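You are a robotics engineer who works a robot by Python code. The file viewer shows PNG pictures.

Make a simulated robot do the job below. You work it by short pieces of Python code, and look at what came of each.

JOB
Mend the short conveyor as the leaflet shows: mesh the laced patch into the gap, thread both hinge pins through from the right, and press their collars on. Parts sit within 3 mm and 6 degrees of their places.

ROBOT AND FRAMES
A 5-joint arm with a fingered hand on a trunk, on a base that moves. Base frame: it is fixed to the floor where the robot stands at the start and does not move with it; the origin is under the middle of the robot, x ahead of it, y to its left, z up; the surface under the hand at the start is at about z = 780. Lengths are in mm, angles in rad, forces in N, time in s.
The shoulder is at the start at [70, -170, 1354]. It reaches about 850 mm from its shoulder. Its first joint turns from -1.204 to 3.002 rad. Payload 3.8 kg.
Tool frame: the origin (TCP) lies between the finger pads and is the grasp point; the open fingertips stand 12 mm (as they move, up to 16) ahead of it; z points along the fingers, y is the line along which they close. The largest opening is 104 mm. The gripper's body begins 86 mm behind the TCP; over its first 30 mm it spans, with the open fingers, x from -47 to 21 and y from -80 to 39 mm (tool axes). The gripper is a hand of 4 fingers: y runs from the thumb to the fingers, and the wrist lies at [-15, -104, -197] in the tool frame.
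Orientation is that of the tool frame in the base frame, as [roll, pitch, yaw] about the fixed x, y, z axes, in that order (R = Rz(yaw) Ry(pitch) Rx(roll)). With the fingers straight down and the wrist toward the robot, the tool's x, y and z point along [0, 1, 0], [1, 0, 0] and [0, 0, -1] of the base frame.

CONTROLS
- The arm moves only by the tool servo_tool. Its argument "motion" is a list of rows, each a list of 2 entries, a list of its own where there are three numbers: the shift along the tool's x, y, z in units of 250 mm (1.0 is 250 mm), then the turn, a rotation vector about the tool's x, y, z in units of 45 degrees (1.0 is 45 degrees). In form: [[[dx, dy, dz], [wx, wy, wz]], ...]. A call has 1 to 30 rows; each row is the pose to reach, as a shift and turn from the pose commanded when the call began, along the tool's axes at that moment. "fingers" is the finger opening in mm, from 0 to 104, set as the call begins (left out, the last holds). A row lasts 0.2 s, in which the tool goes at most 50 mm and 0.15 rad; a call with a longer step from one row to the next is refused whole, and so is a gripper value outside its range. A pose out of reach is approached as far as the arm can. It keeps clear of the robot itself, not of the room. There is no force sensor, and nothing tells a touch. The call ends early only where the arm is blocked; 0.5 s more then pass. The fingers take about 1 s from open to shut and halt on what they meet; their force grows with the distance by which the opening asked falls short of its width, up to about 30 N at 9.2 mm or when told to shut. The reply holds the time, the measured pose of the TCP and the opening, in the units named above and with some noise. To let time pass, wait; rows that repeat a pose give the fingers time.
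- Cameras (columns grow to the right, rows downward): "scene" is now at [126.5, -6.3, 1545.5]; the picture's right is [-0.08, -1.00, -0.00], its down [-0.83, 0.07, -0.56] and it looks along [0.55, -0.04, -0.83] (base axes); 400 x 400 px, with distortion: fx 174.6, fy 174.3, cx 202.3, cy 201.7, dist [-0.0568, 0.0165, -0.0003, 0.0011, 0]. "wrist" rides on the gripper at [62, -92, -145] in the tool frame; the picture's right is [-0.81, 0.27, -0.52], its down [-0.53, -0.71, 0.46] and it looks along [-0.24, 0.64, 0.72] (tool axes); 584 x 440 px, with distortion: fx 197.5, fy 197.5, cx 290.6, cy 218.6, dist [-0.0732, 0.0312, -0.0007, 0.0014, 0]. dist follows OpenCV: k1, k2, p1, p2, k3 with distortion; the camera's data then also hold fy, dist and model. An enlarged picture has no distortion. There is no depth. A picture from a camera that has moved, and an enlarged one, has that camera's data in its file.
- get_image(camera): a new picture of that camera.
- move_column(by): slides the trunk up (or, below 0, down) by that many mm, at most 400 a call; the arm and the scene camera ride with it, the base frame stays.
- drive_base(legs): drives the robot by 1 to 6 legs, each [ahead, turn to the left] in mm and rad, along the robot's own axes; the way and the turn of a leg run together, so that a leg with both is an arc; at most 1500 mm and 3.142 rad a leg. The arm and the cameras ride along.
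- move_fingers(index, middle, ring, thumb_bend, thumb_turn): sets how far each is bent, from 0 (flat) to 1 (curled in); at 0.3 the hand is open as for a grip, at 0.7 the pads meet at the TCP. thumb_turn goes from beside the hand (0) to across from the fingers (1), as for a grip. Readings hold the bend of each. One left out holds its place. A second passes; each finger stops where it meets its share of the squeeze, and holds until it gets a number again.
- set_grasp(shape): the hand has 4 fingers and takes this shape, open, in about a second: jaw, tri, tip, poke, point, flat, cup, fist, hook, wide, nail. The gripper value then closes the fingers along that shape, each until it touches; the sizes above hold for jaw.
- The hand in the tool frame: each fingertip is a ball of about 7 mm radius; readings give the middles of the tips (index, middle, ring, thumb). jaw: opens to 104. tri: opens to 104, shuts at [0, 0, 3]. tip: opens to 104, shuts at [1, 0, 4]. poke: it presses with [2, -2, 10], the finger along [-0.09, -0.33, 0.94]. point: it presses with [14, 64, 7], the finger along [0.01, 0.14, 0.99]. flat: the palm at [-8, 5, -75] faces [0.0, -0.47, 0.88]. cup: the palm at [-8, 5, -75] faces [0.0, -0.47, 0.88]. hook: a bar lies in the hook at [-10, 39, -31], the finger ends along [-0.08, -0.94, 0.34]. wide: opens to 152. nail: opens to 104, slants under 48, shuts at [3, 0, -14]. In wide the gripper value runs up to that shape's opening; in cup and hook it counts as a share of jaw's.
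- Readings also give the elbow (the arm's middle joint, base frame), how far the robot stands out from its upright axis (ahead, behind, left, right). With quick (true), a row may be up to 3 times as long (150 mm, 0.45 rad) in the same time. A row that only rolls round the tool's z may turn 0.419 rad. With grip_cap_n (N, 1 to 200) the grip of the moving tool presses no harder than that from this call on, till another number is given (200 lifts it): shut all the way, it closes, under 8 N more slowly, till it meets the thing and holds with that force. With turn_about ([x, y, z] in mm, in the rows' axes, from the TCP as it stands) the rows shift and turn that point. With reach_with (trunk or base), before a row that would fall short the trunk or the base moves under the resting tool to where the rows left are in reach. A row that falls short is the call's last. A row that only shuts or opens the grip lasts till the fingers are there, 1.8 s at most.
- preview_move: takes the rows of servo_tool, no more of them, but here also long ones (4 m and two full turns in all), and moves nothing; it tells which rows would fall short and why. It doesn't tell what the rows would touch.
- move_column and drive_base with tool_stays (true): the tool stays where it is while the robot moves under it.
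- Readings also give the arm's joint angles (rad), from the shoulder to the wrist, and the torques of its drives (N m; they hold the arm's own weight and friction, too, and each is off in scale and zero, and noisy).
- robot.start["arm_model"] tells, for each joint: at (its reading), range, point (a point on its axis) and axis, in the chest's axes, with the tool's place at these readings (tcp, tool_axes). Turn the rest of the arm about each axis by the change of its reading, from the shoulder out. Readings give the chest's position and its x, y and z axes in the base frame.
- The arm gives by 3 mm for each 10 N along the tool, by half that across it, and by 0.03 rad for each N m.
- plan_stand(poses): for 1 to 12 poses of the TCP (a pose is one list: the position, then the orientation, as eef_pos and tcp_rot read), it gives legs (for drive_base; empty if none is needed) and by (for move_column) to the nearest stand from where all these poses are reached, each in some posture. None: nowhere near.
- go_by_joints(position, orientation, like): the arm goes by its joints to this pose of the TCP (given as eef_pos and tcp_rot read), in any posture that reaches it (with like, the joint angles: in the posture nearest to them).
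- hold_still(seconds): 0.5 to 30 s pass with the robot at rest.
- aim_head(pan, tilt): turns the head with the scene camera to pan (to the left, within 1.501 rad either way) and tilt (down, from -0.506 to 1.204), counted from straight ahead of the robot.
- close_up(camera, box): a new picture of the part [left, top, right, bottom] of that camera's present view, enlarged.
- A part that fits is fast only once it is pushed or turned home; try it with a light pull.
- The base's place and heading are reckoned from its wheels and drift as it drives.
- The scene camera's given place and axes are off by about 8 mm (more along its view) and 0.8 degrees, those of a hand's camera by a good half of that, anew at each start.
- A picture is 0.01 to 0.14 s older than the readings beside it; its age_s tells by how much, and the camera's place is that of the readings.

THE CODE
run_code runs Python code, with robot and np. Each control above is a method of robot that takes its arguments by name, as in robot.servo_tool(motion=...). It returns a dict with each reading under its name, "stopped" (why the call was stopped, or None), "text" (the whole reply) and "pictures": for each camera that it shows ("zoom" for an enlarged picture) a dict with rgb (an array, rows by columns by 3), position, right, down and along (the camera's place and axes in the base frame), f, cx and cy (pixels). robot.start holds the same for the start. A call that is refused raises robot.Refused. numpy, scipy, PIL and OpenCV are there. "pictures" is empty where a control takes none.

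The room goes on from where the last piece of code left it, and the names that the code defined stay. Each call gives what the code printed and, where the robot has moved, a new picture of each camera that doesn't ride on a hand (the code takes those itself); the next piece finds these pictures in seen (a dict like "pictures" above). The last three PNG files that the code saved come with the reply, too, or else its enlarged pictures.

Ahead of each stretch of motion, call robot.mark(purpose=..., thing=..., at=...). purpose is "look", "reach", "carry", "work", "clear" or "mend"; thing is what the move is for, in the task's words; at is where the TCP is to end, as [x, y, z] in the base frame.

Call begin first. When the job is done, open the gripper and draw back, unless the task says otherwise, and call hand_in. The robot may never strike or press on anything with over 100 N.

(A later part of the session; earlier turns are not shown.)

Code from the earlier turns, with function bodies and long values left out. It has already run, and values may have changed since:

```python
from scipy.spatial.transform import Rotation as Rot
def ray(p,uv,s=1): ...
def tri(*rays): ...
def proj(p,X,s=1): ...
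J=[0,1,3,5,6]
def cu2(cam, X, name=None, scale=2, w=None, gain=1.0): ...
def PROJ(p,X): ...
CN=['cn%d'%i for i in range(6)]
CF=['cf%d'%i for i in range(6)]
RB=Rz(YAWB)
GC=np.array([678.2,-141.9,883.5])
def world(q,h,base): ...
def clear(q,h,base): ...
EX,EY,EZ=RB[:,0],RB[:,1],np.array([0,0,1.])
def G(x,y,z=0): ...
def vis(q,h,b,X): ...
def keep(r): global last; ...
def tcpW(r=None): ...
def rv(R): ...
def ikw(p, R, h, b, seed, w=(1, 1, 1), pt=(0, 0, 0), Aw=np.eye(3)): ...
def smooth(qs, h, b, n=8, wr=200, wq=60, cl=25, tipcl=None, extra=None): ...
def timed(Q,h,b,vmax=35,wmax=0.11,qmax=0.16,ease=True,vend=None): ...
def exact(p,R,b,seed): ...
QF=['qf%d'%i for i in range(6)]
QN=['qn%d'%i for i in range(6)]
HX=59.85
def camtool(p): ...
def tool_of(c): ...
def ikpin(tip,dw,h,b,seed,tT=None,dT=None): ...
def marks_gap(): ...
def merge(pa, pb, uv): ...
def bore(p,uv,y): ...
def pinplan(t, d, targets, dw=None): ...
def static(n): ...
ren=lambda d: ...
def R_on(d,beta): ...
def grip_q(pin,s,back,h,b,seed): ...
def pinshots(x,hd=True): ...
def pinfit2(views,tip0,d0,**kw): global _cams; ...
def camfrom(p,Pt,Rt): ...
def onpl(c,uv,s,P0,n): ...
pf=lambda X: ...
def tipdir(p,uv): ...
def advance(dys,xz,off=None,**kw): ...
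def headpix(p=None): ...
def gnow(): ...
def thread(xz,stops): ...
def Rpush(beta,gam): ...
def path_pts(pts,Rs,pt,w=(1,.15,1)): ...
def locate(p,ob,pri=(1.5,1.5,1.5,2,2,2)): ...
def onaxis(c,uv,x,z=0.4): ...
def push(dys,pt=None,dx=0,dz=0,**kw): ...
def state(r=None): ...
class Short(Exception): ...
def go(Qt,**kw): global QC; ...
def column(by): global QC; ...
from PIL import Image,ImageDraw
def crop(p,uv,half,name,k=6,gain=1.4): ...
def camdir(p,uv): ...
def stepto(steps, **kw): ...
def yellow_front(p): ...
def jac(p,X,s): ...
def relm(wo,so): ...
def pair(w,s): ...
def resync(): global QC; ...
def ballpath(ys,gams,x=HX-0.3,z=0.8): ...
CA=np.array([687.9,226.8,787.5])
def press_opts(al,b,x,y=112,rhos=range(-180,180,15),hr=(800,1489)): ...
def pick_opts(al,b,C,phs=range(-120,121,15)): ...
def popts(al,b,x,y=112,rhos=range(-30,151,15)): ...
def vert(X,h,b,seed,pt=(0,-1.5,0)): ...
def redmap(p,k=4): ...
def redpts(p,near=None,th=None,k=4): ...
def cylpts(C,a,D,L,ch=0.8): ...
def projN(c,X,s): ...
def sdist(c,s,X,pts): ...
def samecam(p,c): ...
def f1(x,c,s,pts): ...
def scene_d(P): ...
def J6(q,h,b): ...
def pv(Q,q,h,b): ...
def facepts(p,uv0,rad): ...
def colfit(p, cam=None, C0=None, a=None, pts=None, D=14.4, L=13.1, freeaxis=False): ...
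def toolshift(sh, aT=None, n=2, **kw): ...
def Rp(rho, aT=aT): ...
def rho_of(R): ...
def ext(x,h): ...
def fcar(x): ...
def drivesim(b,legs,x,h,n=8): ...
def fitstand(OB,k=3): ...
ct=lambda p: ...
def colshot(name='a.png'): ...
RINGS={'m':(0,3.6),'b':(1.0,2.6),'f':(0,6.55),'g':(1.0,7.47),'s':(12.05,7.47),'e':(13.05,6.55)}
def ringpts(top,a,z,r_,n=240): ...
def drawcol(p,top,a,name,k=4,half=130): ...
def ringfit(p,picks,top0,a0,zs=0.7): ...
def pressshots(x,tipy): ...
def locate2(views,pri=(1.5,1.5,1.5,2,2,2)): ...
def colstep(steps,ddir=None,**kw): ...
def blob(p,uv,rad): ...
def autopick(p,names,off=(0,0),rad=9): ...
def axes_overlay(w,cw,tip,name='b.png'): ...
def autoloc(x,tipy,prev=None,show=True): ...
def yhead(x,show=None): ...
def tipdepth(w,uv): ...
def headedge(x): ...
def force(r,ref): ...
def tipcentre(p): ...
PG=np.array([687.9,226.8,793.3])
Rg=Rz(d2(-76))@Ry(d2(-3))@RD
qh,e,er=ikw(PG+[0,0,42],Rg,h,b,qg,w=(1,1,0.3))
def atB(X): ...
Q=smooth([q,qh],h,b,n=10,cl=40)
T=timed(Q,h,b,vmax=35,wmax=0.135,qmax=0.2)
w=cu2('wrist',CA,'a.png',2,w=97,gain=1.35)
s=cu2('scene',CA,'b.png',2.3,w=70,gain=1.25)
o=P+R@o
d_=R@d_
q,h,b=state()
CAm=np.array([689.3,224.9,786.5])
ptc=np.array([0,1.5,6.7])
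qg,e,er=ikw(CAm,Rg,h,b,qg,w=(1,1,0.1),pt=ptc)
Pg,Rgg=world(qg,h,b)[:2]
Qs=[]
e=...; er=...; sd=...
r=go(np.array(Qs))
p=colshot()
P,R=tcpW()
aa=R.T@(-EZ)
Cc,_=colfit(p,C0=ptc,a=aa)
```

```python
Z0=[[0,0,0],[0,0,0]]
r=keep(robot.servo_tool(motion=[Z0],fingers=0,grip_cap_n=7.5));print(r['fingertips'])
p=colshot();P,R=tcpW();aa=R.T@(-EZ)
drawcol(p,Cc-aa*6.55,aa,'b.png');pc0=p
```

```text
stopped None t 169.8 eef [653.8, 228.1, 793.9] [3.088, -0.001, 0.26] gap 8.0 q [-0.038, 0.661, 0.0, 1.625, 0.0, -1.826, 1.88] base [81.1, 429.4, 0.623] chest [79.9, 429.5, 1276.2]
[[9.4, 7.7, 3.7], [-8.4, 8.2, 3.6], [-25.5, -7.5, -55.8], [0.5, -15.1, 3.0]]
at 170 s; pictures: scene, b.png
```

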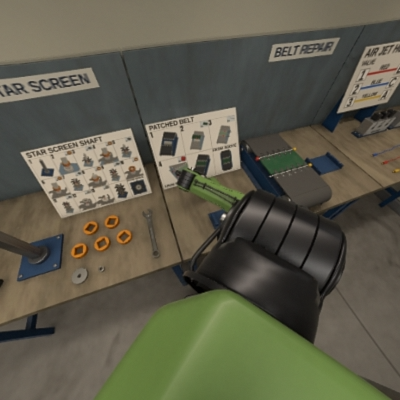

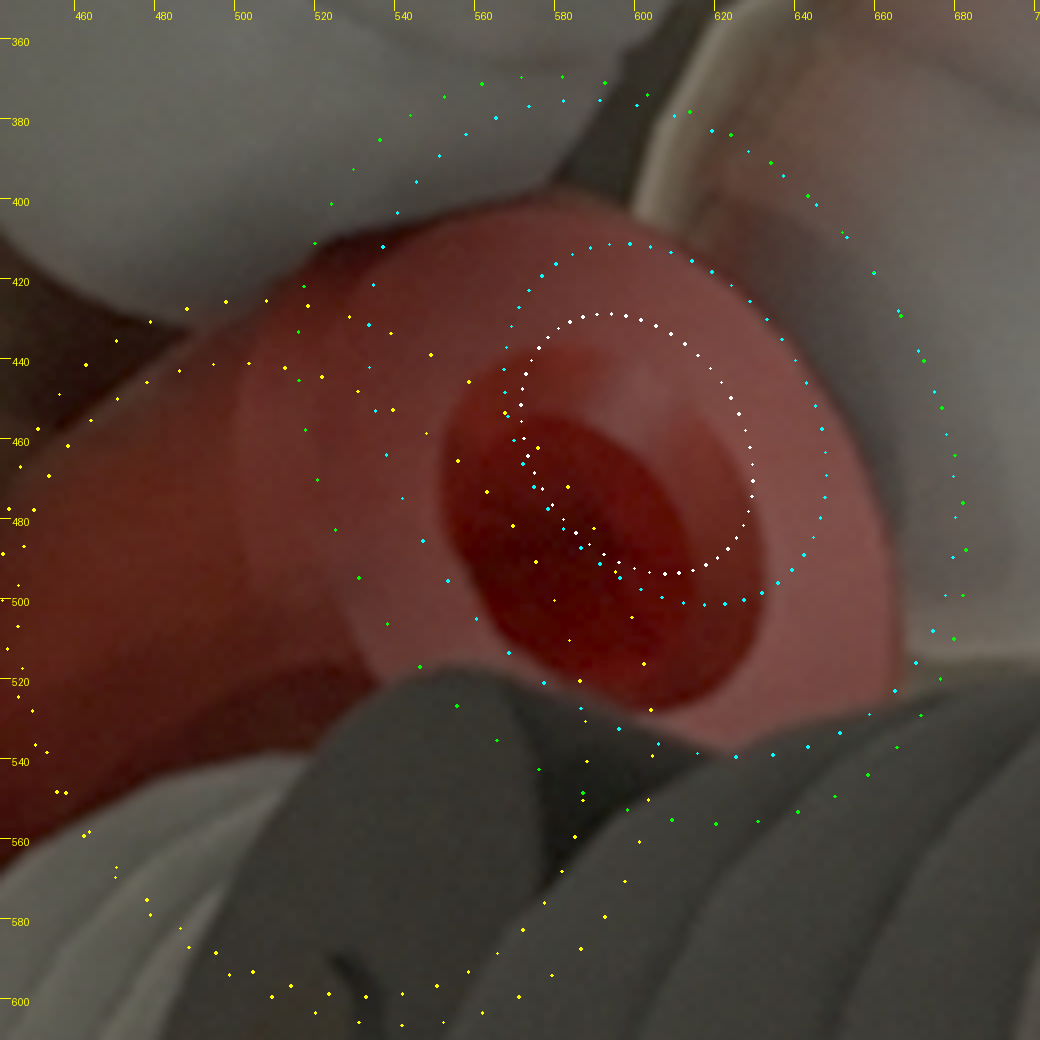

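```python
x0,y0=drawcol(p,Cc-aa*6.55,aa,'b.png');print(x0,y0,RINGS)
def cv(pts,x0=x0,y0=y0,k=4): return [((u)/k+x0-.5,(v)/k+y0-.5) for u,v in pts]
pk={'m':cv([(441,500),(448,430),(480,375),(540,348),(660,375),(720,440),(755,520),(765,590),(750,660),(700,700),(655,710),(480,620),(455,565)]),
    'b':cv([(540,415),(600,440),(650,495),(685,570),(692,620),(675,670)]),
    'g':cv([(560,188),(640,215),(750,290),(830,390),(880,490),(905,600),(236,420),(243,540)]),
    's':cv([(100,385),(20,450)])}
top1,a1=ringfit(p,pk,np.array([0.6,-2,-0.4]),aa)
drawcol(p,top1,a1,'b.png');crop(p,(590,480),260,'a.png',k=2,gain=1.5)
```

```text
442 351 {'m': (0, 3.6), 'b': (1.0, 2.6), 'f': (0, 6.55), 'g': (1.0, 7.47), 's': (12.05, 7.47), 'e': (13.05, 6.55)}
top [ 1.19 -1.87 -0.74] axis [ 0.02 -0.02  1.  ] front [ 1.39 -2.17 12.3 ] rms 1.17 sd [0.29 0.45 0.69 0.74 1.29]
at 170 s; pictures: b.png, a.png
```

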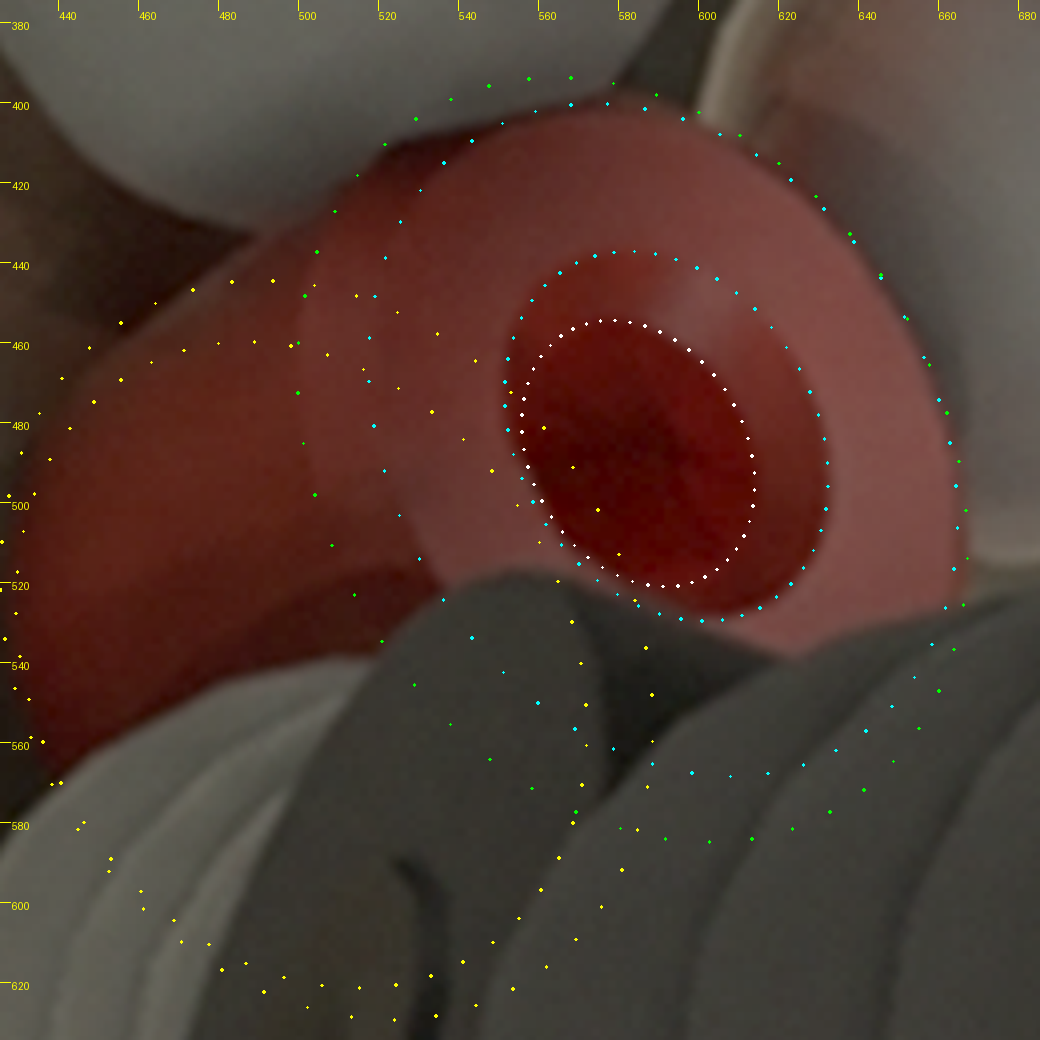

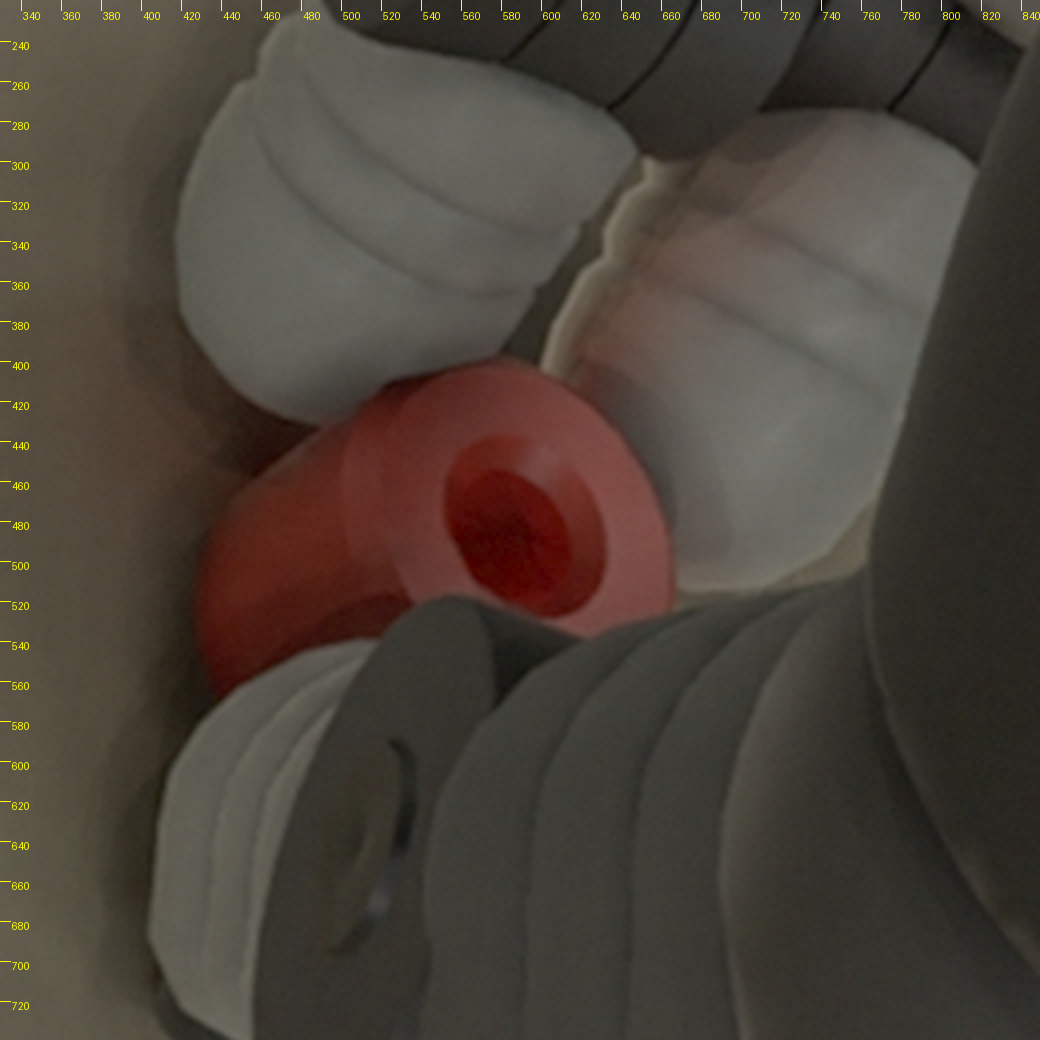

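```python
q,h,b=state()
for rho in (60,65,70,75):
    for y in (140,116,100):
        Rr=Rp(rho,np.array([0,-0.04,1])/np.hypot(1,.04));X=G(-HX,y,0)-Rr@np.array([1.3,-2.2,12.3])
        s=exact(X,Rr,b,np.array([-0.54,0.95,1.5,-1.39,-0.35]));print(rho,y,s[0].round(2),round(s[1],1),np.round(clear(s[0],s[1],b)),vis(s[0],s[1],b,G(-HX,-106,1)),vis(s[0],s[1],b,G(-HX,-40,1)))
P,R=tcpW()
robot.mark(purpose='carry',thing='second collar',at=atB(G(-HX,115,0)))
r=keep(robot.servo_tool(motion=[Z0],fingers=0,grip_cap_n=18));print(r['fingertips'])
r=column(92);print(r['fingertips'])
p=colshot();drawcol(p,top1,a1,'b.png')
```

```text
60 140 [-0.5   0.95  1.63 -1.55 -0.38] 1322.8 [ 50. 126. 240.] [-2, 13, 194, 48] [-7, 4, 153, 43]
60 116 [-0.52  0.95  1.55 -1.45 -0.37] 1336.4 [ 43. 126. 241.] [-6, 9, 177, 46] [-11, -1, 135, 42]
60 100 [-0.53  0.95  1.49 -1.39 -0.36] 1344.1 [ 28. 126. 241.] [-9, 6, 165, 45] [-13, -3, 122, 41]
65 140 [-0.44  0.9   1.55 -1.53 -0.5 ] 1338.6 [ 49. 129. 230.] [9, 24, 196, 46] [-1, 13, 155, 41]
65 116 [-0.45  0.9   1.46 -1.44 -0.49] 1352.7 [ 44. 129. 230.] [3, 18, 179, 45] [-5, 7, 136, 40]
65 100 [-0.45  0.9   1.41 -1.38 -0.49] 1360.9 [ 28. 129. 230.] [1, 16, 167, 44] [-7, 4, 124, 39]
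70 140 [-0.37  0.85  1.47 -1.52 -0.62] 1353.4 [ 48. 131. 220.] [17, 33, 198, 44] [4, 21, 156, 40]
70 116 [-0.38  0.85  1.38 -1.43 -0.61] 1367.9 [ 43. 131. 220.] [12, 28, 181, 43] [0, 15, 138, 38]
70 100 [-0.38  0.85  1.32 -1.36 -0.61] 1376.2 [ 28. 131. 220.] [9, 25, 169, 42] [-3, 12, 126, 37]
75 140 [-0.31  0.81  1.39 -1.52 -0.73] 1366.6 [ 47. 133. 211.] [19, 42, 200, 43] [8, 27, 158, 38]
75 116 [-0.31  0.81  1.29 -1.42 -0.73] 1381.2 [ 43. 133. 211.] [17, 36, 183, 42] [4, 21, 140, 37]
75 100 [-0.31  0.81  1.23 -1.35 -0.73] 1389.5 [ 28. 133. 211.] [16, 33, 171, 41] [2, 18, 127, 36]
stopped None t 170.5 eef [653.7, 228.0, 793.7] [3.088, -0.001, 0.26] gap 6.8 q [-0.038, 0.661, 0.0, 1.623, 0.0, -1.826, 1.88] base [81.1, 429.4, 0.623] chest [79.9, 429.5, 1276.2]
[[8.2, 6.7, 3.9], [-8.7, 7.0, 2.2], [-24.6, -7.3, -61.7], [0.0, -13.0, 2.9]]
stopped None t 172.1 eef [653.5, 228.3, 885.3] [3.088, -0.001, 0.26] gap 7.2 q [-0.038, 0.661, 0.0, 1.623, 0.0, -1.826, 1.88] base [81.1, 429.4, 0.623] chest [82.2, 430.3, 1367.5]
[[7.8, 8.1, 2.9], [-10.0, 7.8, 2.8], [-25.1, -4.9, -65.7], [0.5, -12.2, 2.2]]
at 172 s; pictures: scene, b.png
```

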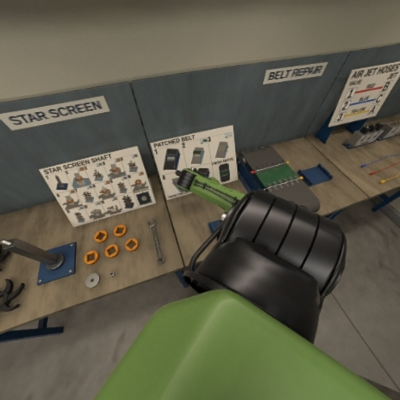

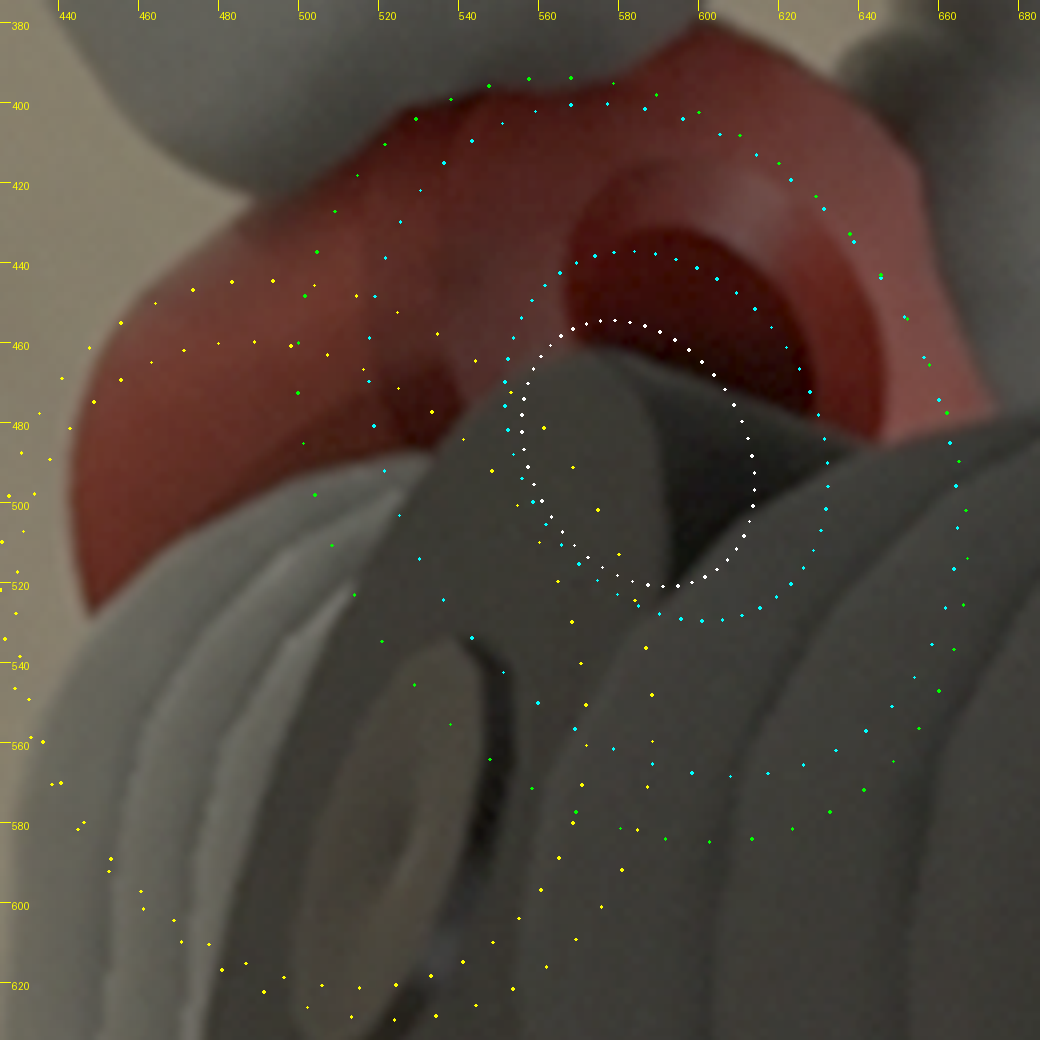

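```python
x0,y0=drawcol(p,top1,a1,'b.png');print(x0,y0)
def cv(pts,x0=x0,y0=y0,k=4): return [((u)/k+x0-.5,(v)/k+y0-.5) for u,v in pts]
pk={'m':cv([(563,290),(572,230),(605,180),(660,158),(780,185),(835,245),(872,310),(886,380),(883,430)]),
    'b':cv([(620,236),(675,228),(730,245),(780,290),(808,345),(818,400)]),
    'g':cv([(715,27),(790,62),(860,110),(368,200),(366,280),(378,350)]),
    's':cv([(240,207),(170,256),(125,297),(90,360),(72,450),(72,530),(86,600)])}
top2,a2=ringfit(p,pk,np.array([0.5,0.6,-0.7]),np.array([0,-0.04,1.]))
drawcol(p,top2,a2,'b.png');pc1=p
```

```text
426 375
top [0.34 1.28 0.01] axis [ 0.01 -0.06  1.  ] front [ 0.45  0.53 13.04] rms 1.08 sd [0.25 0.42 0.61 0.63 1.42]
at 172 s; pictures: b.png
```

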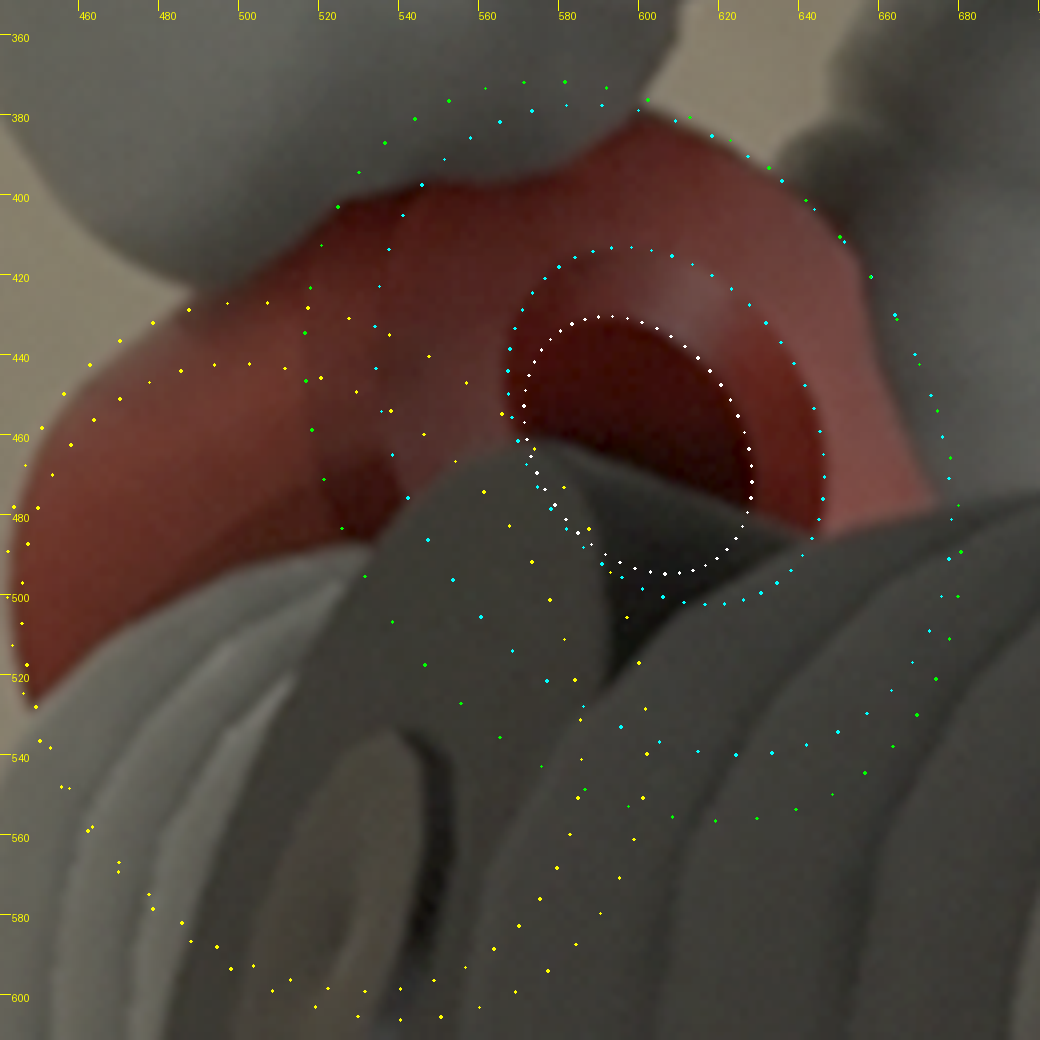

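```python
topT=np.array([0.45,1.1,-0.3]);aT=np.array([0.005,-0.052,1.]);aT/=np.linalg.norm(aT);FT=topT+13.05*aT;print(FT)
q,h,b=state();print(q,h,b)
qv,e,_=ikpin(G(-HX-0.7,137,-1.5),-EY,h,b,np.array([-0.31,0.81,1.39,-1.52,-0.73]),FT,aT);print(qv,e,rho_of(world(qv,h,b)[1]))
qv2,e,_=ikpin(G(-HX-0.7,150,-1.0),-EY,h,b,qv,FT,aT)
Q=smooth([q,qv2],h,b,n=10,cl=45);Q=np.vstack([Q,qv])
for x in Q: print(x.round(2),((world(x,h,b)[0]-GC)@RB).round(),np.round(clear(x,h,b)))
T=timed(Q,h,b,vmax=35,wmax=0.13,qmax=0.2);print(len(T),pv(T,q,h,b))
```

```text
[ 0.52  0.42 12.73]
[-0.04  0.66  1.62 -1.82  1.88] 1367.5 [121.66 439.89   0.61]
[-0.37  0.83  1.43 -1.49 -0.65] 9.538855664297553e-07 71.9685836122521
[-0.04  0.66  1.62 -1.82  1.88] [  7. 371.  -4.] [125. 216. 183.]
[-0.04  0.68  1.59 -1.82  1.62] [  1. 353.  -4.] [127. 212. 189.]
[-0.04  0.7   1.55 -1.81  1.37] [ -6. 335.  -5.] [123. 206. 194.]
[-0.04  0.72  1.52 -1.79  1.12] [-12. 316.  -4.] [119. 200. 197.]
[-0.06  0.73  1.49 -1.77  0.87] [-19. 297.  -4.] [116. 196. 200.]
[-0.07  0.74  1.47 -1.74  0.63] [-25. 278.  -3.] [109. 193. 202.]
[-0.1   0.75  1.45 -1.71  0.39] [-32. 259.  -2.] [101. 188. 204.]
[-0.13  0.76  1.44 -1.68  0.16] [-38. 239.  -1.] [ 93. 178. 205.]
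[-0.16  0.77  1.43 -1.65 -0.07] [-44. 220.  -1.] [ 85. 168. 206.]
[-0.21  0.78  1.43 -1.61 -0.29] [-50. 201.  -0.] [ 72. 157. 206.]
[-0.26  0.79  1.43 -1.58 -0.51] [-55. 182.   0.] [ 60. 146. 208.]
[-0.33  0.81  1.44 -1.54 -0.72] [-60. 163.   0.] [ 46. 136. 210.]
[-0.37  0.83  1.43 -1.49 -0.65] [-60. 150.  -0.] [ 49. 135. 215.]
24 every row is in reach
at 172 s; pictures: scene
```

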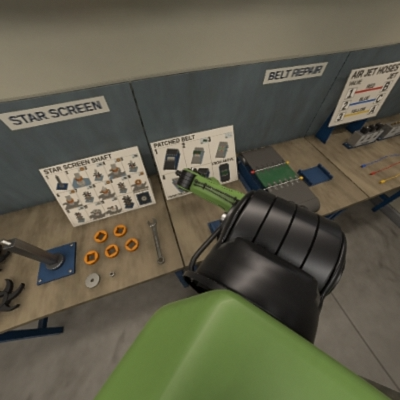

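```python
Q=smooth([q,qv],h,b,n=10,cl=45);print([min(clear(x,h,b)).round() for x in Q])
T=timed(Q,h,b,vmax=35,wmax=0.13,qmax=0.2);print(len(T))
robot.mark(purpose='carry',thing='second collar',at=atB(world(qv,h,b)[0]))
r=go(T);print(r['fingertips']);TREF=np.array(r['joint torques'])[J];print(TREF)
w1,cw1,Pt1,Rt1=autoloc(-HX,115.8)
wd=cu2('wrist',atB(G(-HX+20,70,1)),'b.png',2,w=230,gain=1.3)
print(headedge(-HX),headedge(HX))
s=cu2('scene',atB(G(0,0,1)),'c.png',2.3,w=80,gain=1.25)
```

```text
[np.float64(125.0), np.float64(127.0), np.float64(122.0), np.float64(118.0), np.float64(115.0), np.float64(110.0), np.float64(102.0), np.float64(94.0), np.float64(86.0), np.float64(75.0), np.float64(61.0), np.float64(49.0)]
24
stopped None t 177.4 eef [583.4, 7.2, 889.1] [-1.618, 0.317, 3.137] gap 5.6 q [-0.37, 0.831, 0.0, 1.438, 0.0, -1.492, -0.648] base [81.1, 429.4, 0.623] chest [82.0, 430.4, 1367.6]
joint error [-3.2  1.7  3.5 -2.2  2.6] mrad; read - aim [-2.18 -1.34  1.34]
[[9.2, 6.7, 3.6], [-8.9, 7.7, 4.6], [-25.1, -4.9, -65.7], [0.0, -11.3, 1.5]]
[ 1.5  11.95  2.49 -0.48 -0.07]
  locate rms 0.35 [ 2.1  1.   1.6 -0.5 -0.4 -0.2]
24 rivets; front face [-61.35 136.83   1.31] axis [ 0. -1.  0.] | read [-62.87 135.68  -0.02]
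(-100.31, 6) (-101.87, 6)
at 177 s; pictures: scene, a.png, b.png, c.png
```

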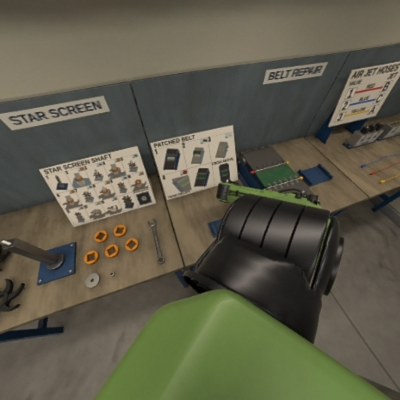

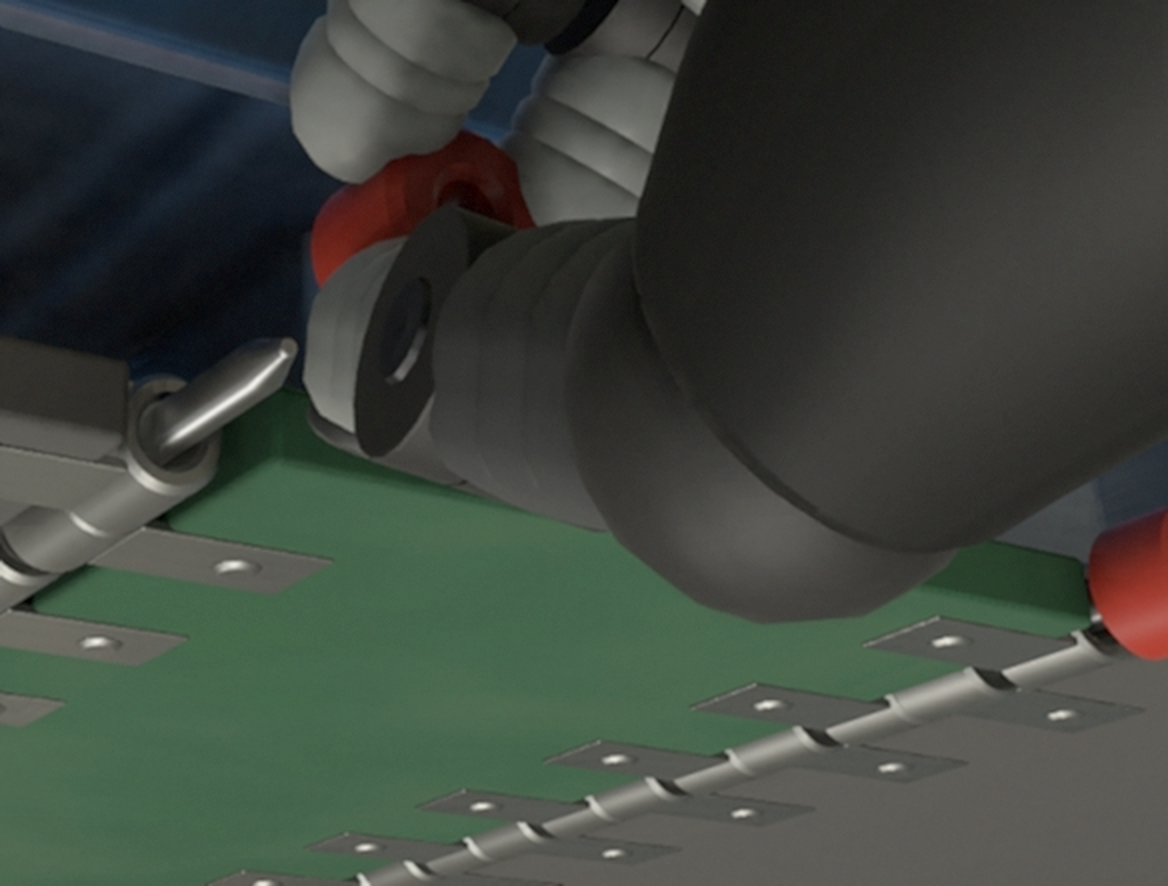

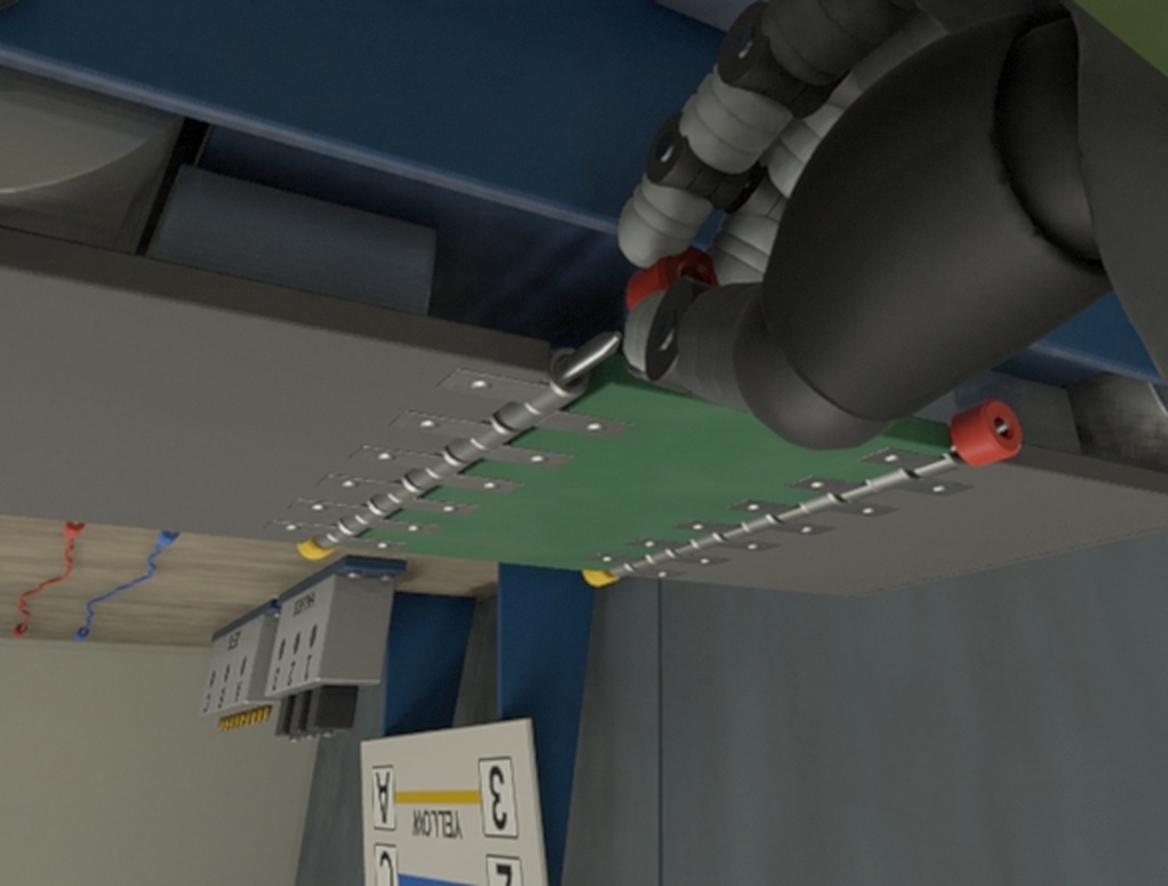

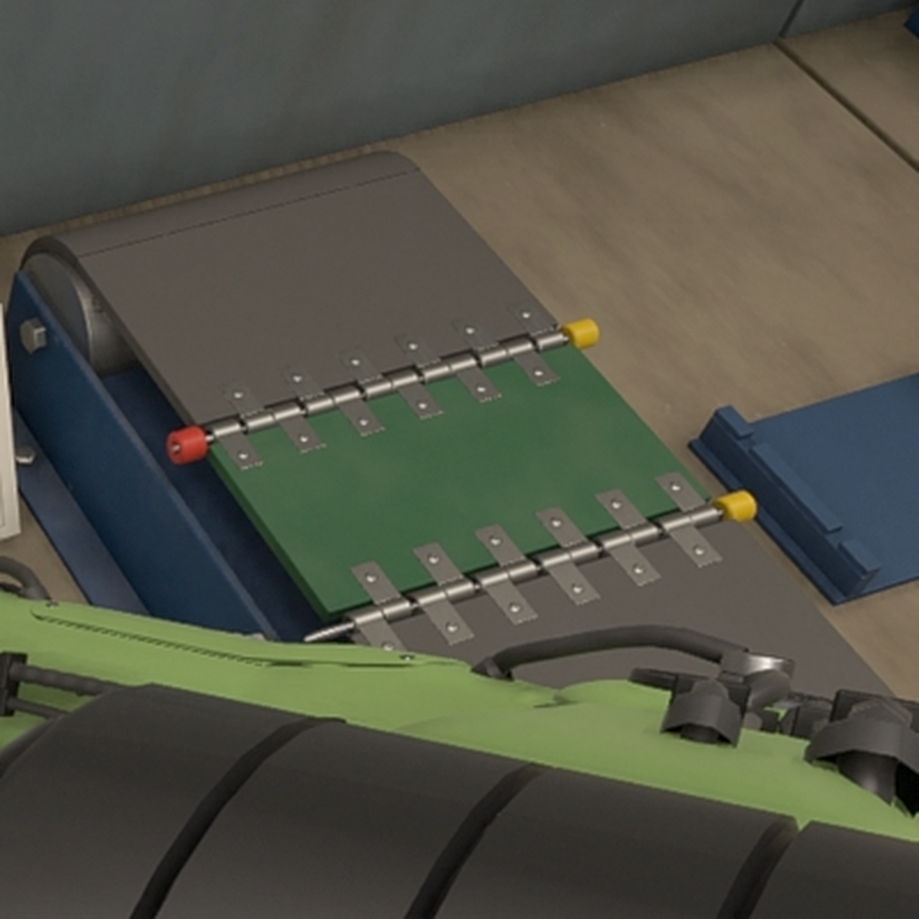

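```python
crop(w1,(290,350),60,'a.png',k=8,gain=1.3)
crop(s,(325,635),50,'c.png',k=9,gain=1.3)
p=colshot();x0,y0=drawcol(p,topT,aT,'b.png');print(x0,y0)
ob=autopick(s,QN+CN[1:]+QF+CF,(0,0),9);cs=locate(s,ob);print(len(ob))
print(proj(cs,G(-HX,115.8,0),2.3),proj(cw1,G(-HX,115.8,0),2))
```

```text
442 351
  locate rms 0.24 [ 0.5 -0.2  0.1  0.3  0.2 -0.7]
23
[305.16 641.63] [276.42 347.6 ]
at 177 s; pictures: a.png, c.png, b.png
```

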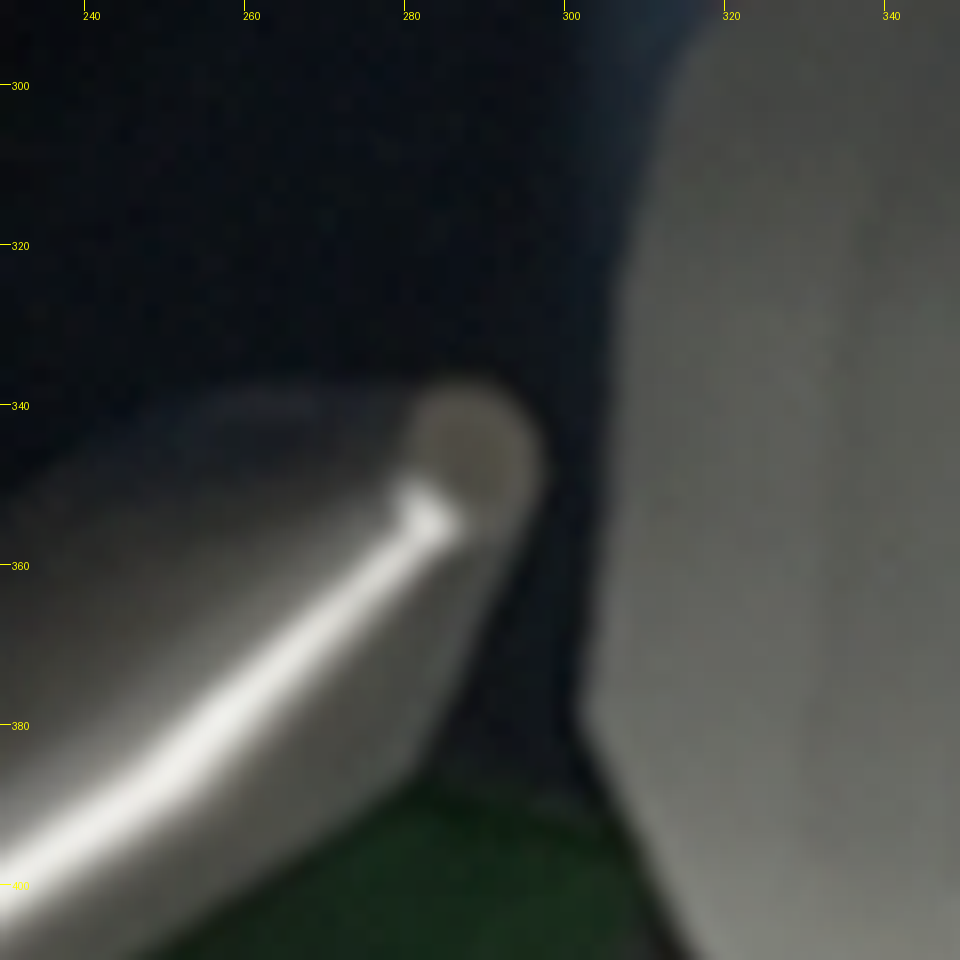

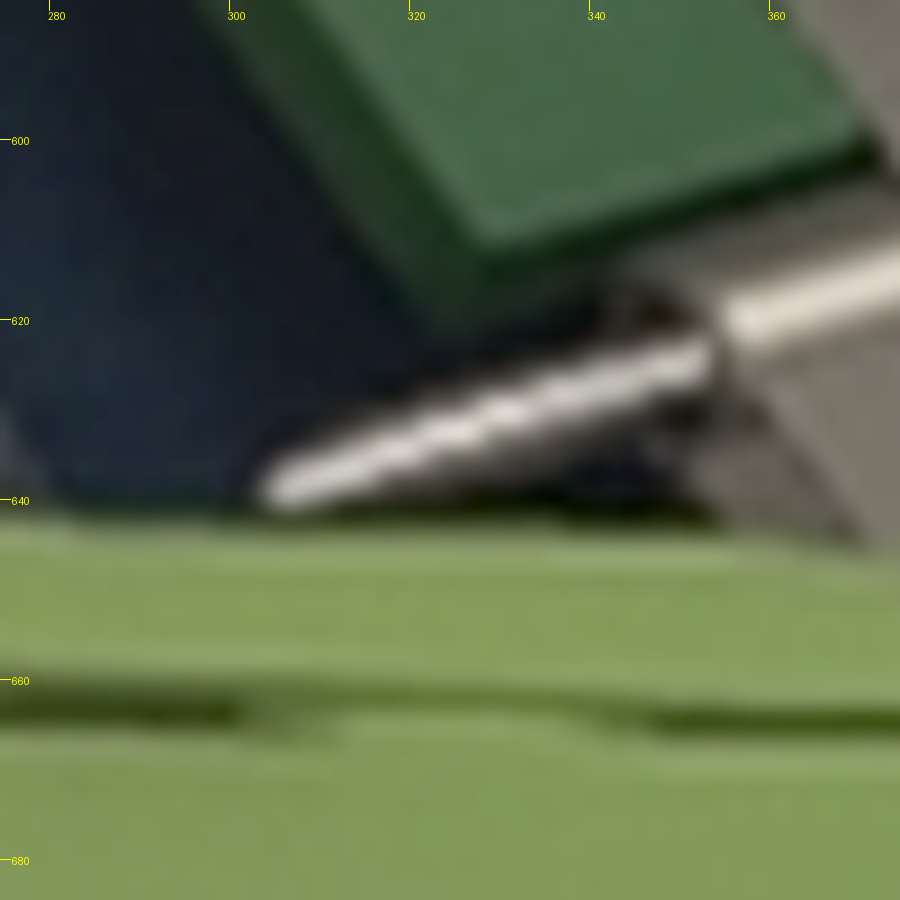

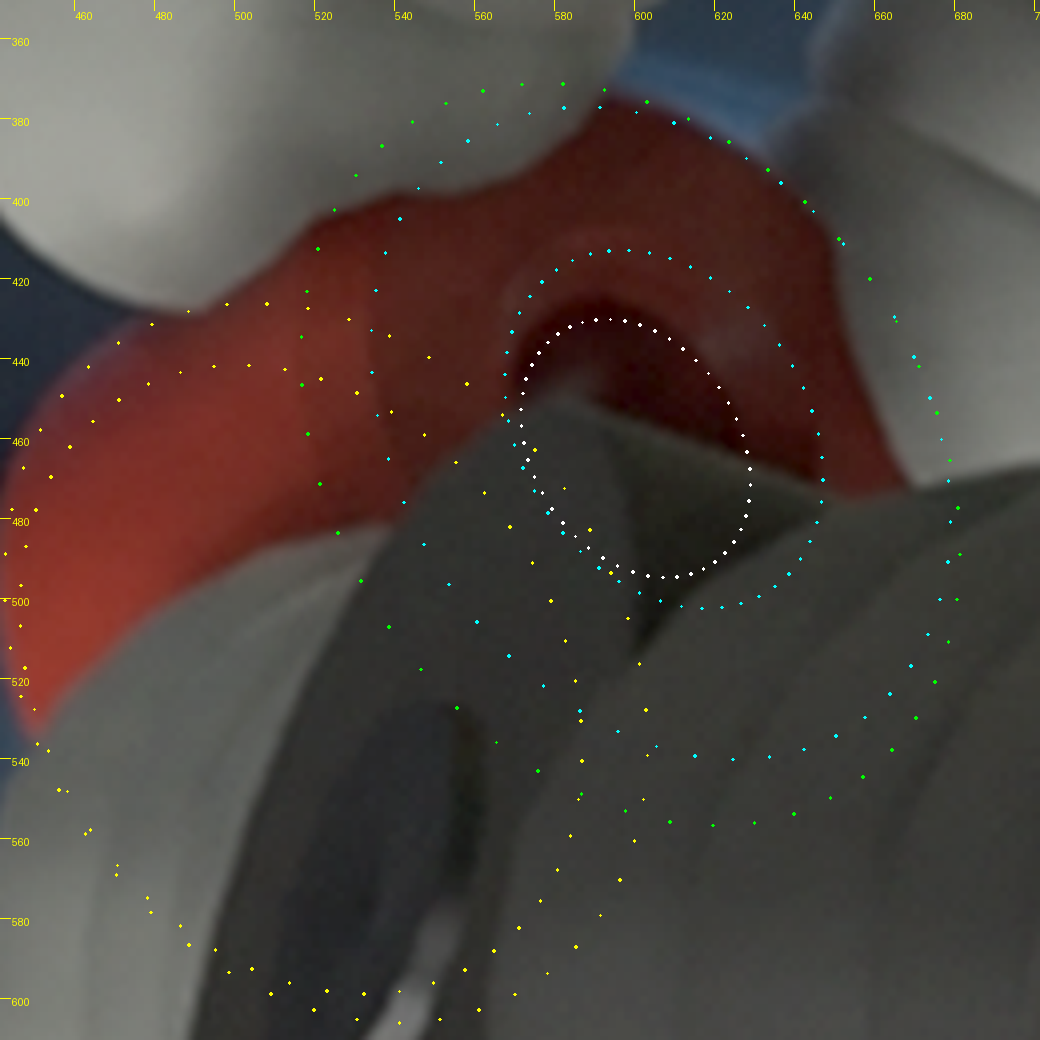

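```python
def cv(pts,x0=x0,y0=y0,k=4): return [((u)/k+x0-.5,(v)/k+y0-.5) for u,v in pts]
pk={'m':cv([(502,350),(512,295),(548,252),(600,231),(785,335),(812,400),(826,470)]),
    'b':cv([(520,370),(550,316),(605,298),(665,312),(712,355),(742,410),(752,450)]),
    'g':cv([(612,93),(680,110),(750,148),(805,190)]),
    'f':cv([(366,300),(368,360),(380,440)]),
    's':cv([(140,319),(70,362),(20,430),(0,490),(-3,560),(5,660),(25,730)])}
top3,a3=ringfit(p,pk,topT,aT);drawcol(p,top3,a3,'b.png')
X,e=tri(ray(cw1,(288.0,346.5),2),ray(cs,(304.5,640.3),2.3));print('tip',(X-GC)@RB,e)
for xx in (-60.5,-59.85,-59,-58.5):
    o,d_=ray(cw1,(288.0,346.5),2);o=(o-GC)@RB;d_=d_@RB;print(o+d_*(xx-o[0])/d_[0])
print('front',(Pt1+Rt1@(top3+13.05*a3)-GC)@RB,(Rt1@a3)@RB)
```

```text
top [ 1.23  0.55 -1.67] axis [ 0.   -0.08  1.  ] front [ 1.28 -0.47 11.34] rms 1.01 sd [0.26 0.44 0.64 0.61 1.06]
tip [-58.6  115.32  -0.58] [0.16, 0.16]
[-60.5  119.07   1.18]
[-59.85 117.89   0.63]
[-59.   116.36  -0.08]
[-58.5  115.45  -0.5 ]
front [-62.38 138.17   1.97] [-0.01 -1.    0.03]
at 177 s; pictures: b.png
```

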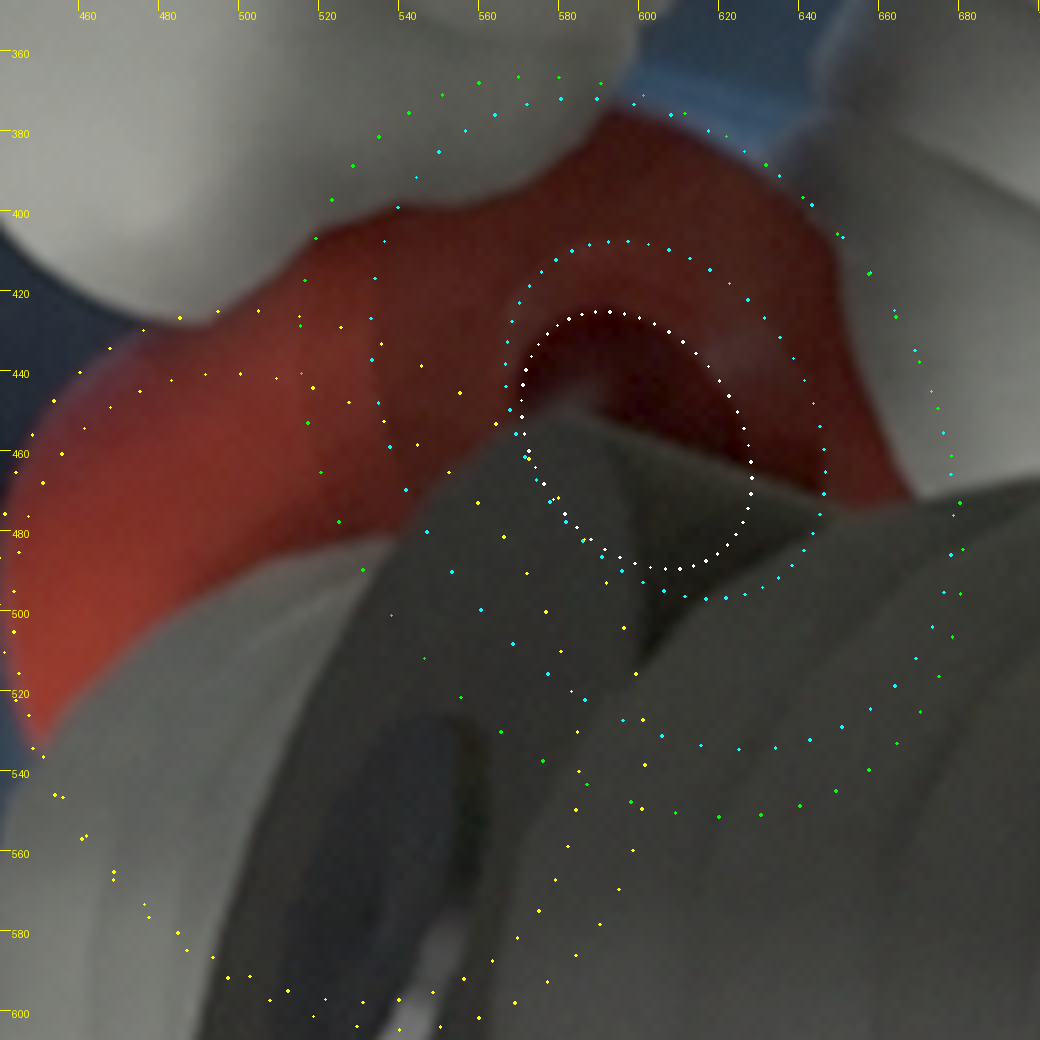

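```python
cpos=ct(p)['position'];topT=cpos+(top3-cpos)*(-0.7-cpos[2])/(top3[2]-cpos[2]);aT=np.array([0.003,-0.07,1.]);aT/=np.linalg.norm(aT);FT=topT+13.05*aT
TIPN=np.array([-58.9,116.1,-0.2]);F=(Pt1+Rt1@FT-GC)@RB;ax=(Rt1@aT)@RB;print(topT,FT,F,ax)
d_=TIPN+[0,2.2,0]-F;print(d_)
robot.mark(purpose='carry',thing='second collar',at=atB(G(*(TIPN+[0,14.5,0]))))
r=colstep([d_*[0.5,0.3,0.5],d_*[0.95,0.7,0.95],d_*[1,0.93,1],d_],ddir=(-ax[0],0,-ax[2]));print(r['fingertips'])
w2,cw2,Pt2,Rt2=autoloc(-HX,116);axes_overlay(w2,cw2,TIPN)
print('F',force(r,TREF))
```

```text
[ 0.81  1.21 -0.7 ] [ 0.85  0.3  12.32] [-61.71 137.23   1.34] [-0.   -1.    0.02]
[  2.81 -18.93  -1.54]
end e 0.00 rho 66.1
stopped None t 178.6 eef [587.3, -11.3, 887.5] [-1.638, 0.416, 3.133] gap 5.5 q [-0.435, 0.873, 0.0, 1.433, 0.0, -1.395, -0.522] base [81.1, 429.4, 0.623] chest [82.0, 430.5, 1367.6]
joint error [ 1.1  1.6 -1.3 -2.1 -2.7] mrad; read - aim [-0.68 -0.98  1.  ]
[[9.2, 6.8, 3.5], [-8.9, 7.7, 4.6], [-25.1, -4.9, -65.7], [0.0, -11.3, 1.5]]
  locate rms 1.27 [ 2.1  1.   1.1 -2.9 -0.2  0. ]
  locate rms 0.43 [ 2.   1.5  1.5 -1.5 -1.2 -0.4]
23 rivets; front face [-57.68 118.26  -0.13] axis [ 0. -1.  0.] | read [-58.95 117.66  -1.86]
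F [ 0.73 -3.24 -1.4 ]
at 179 s; pictures: scene, a.png, b.png
```

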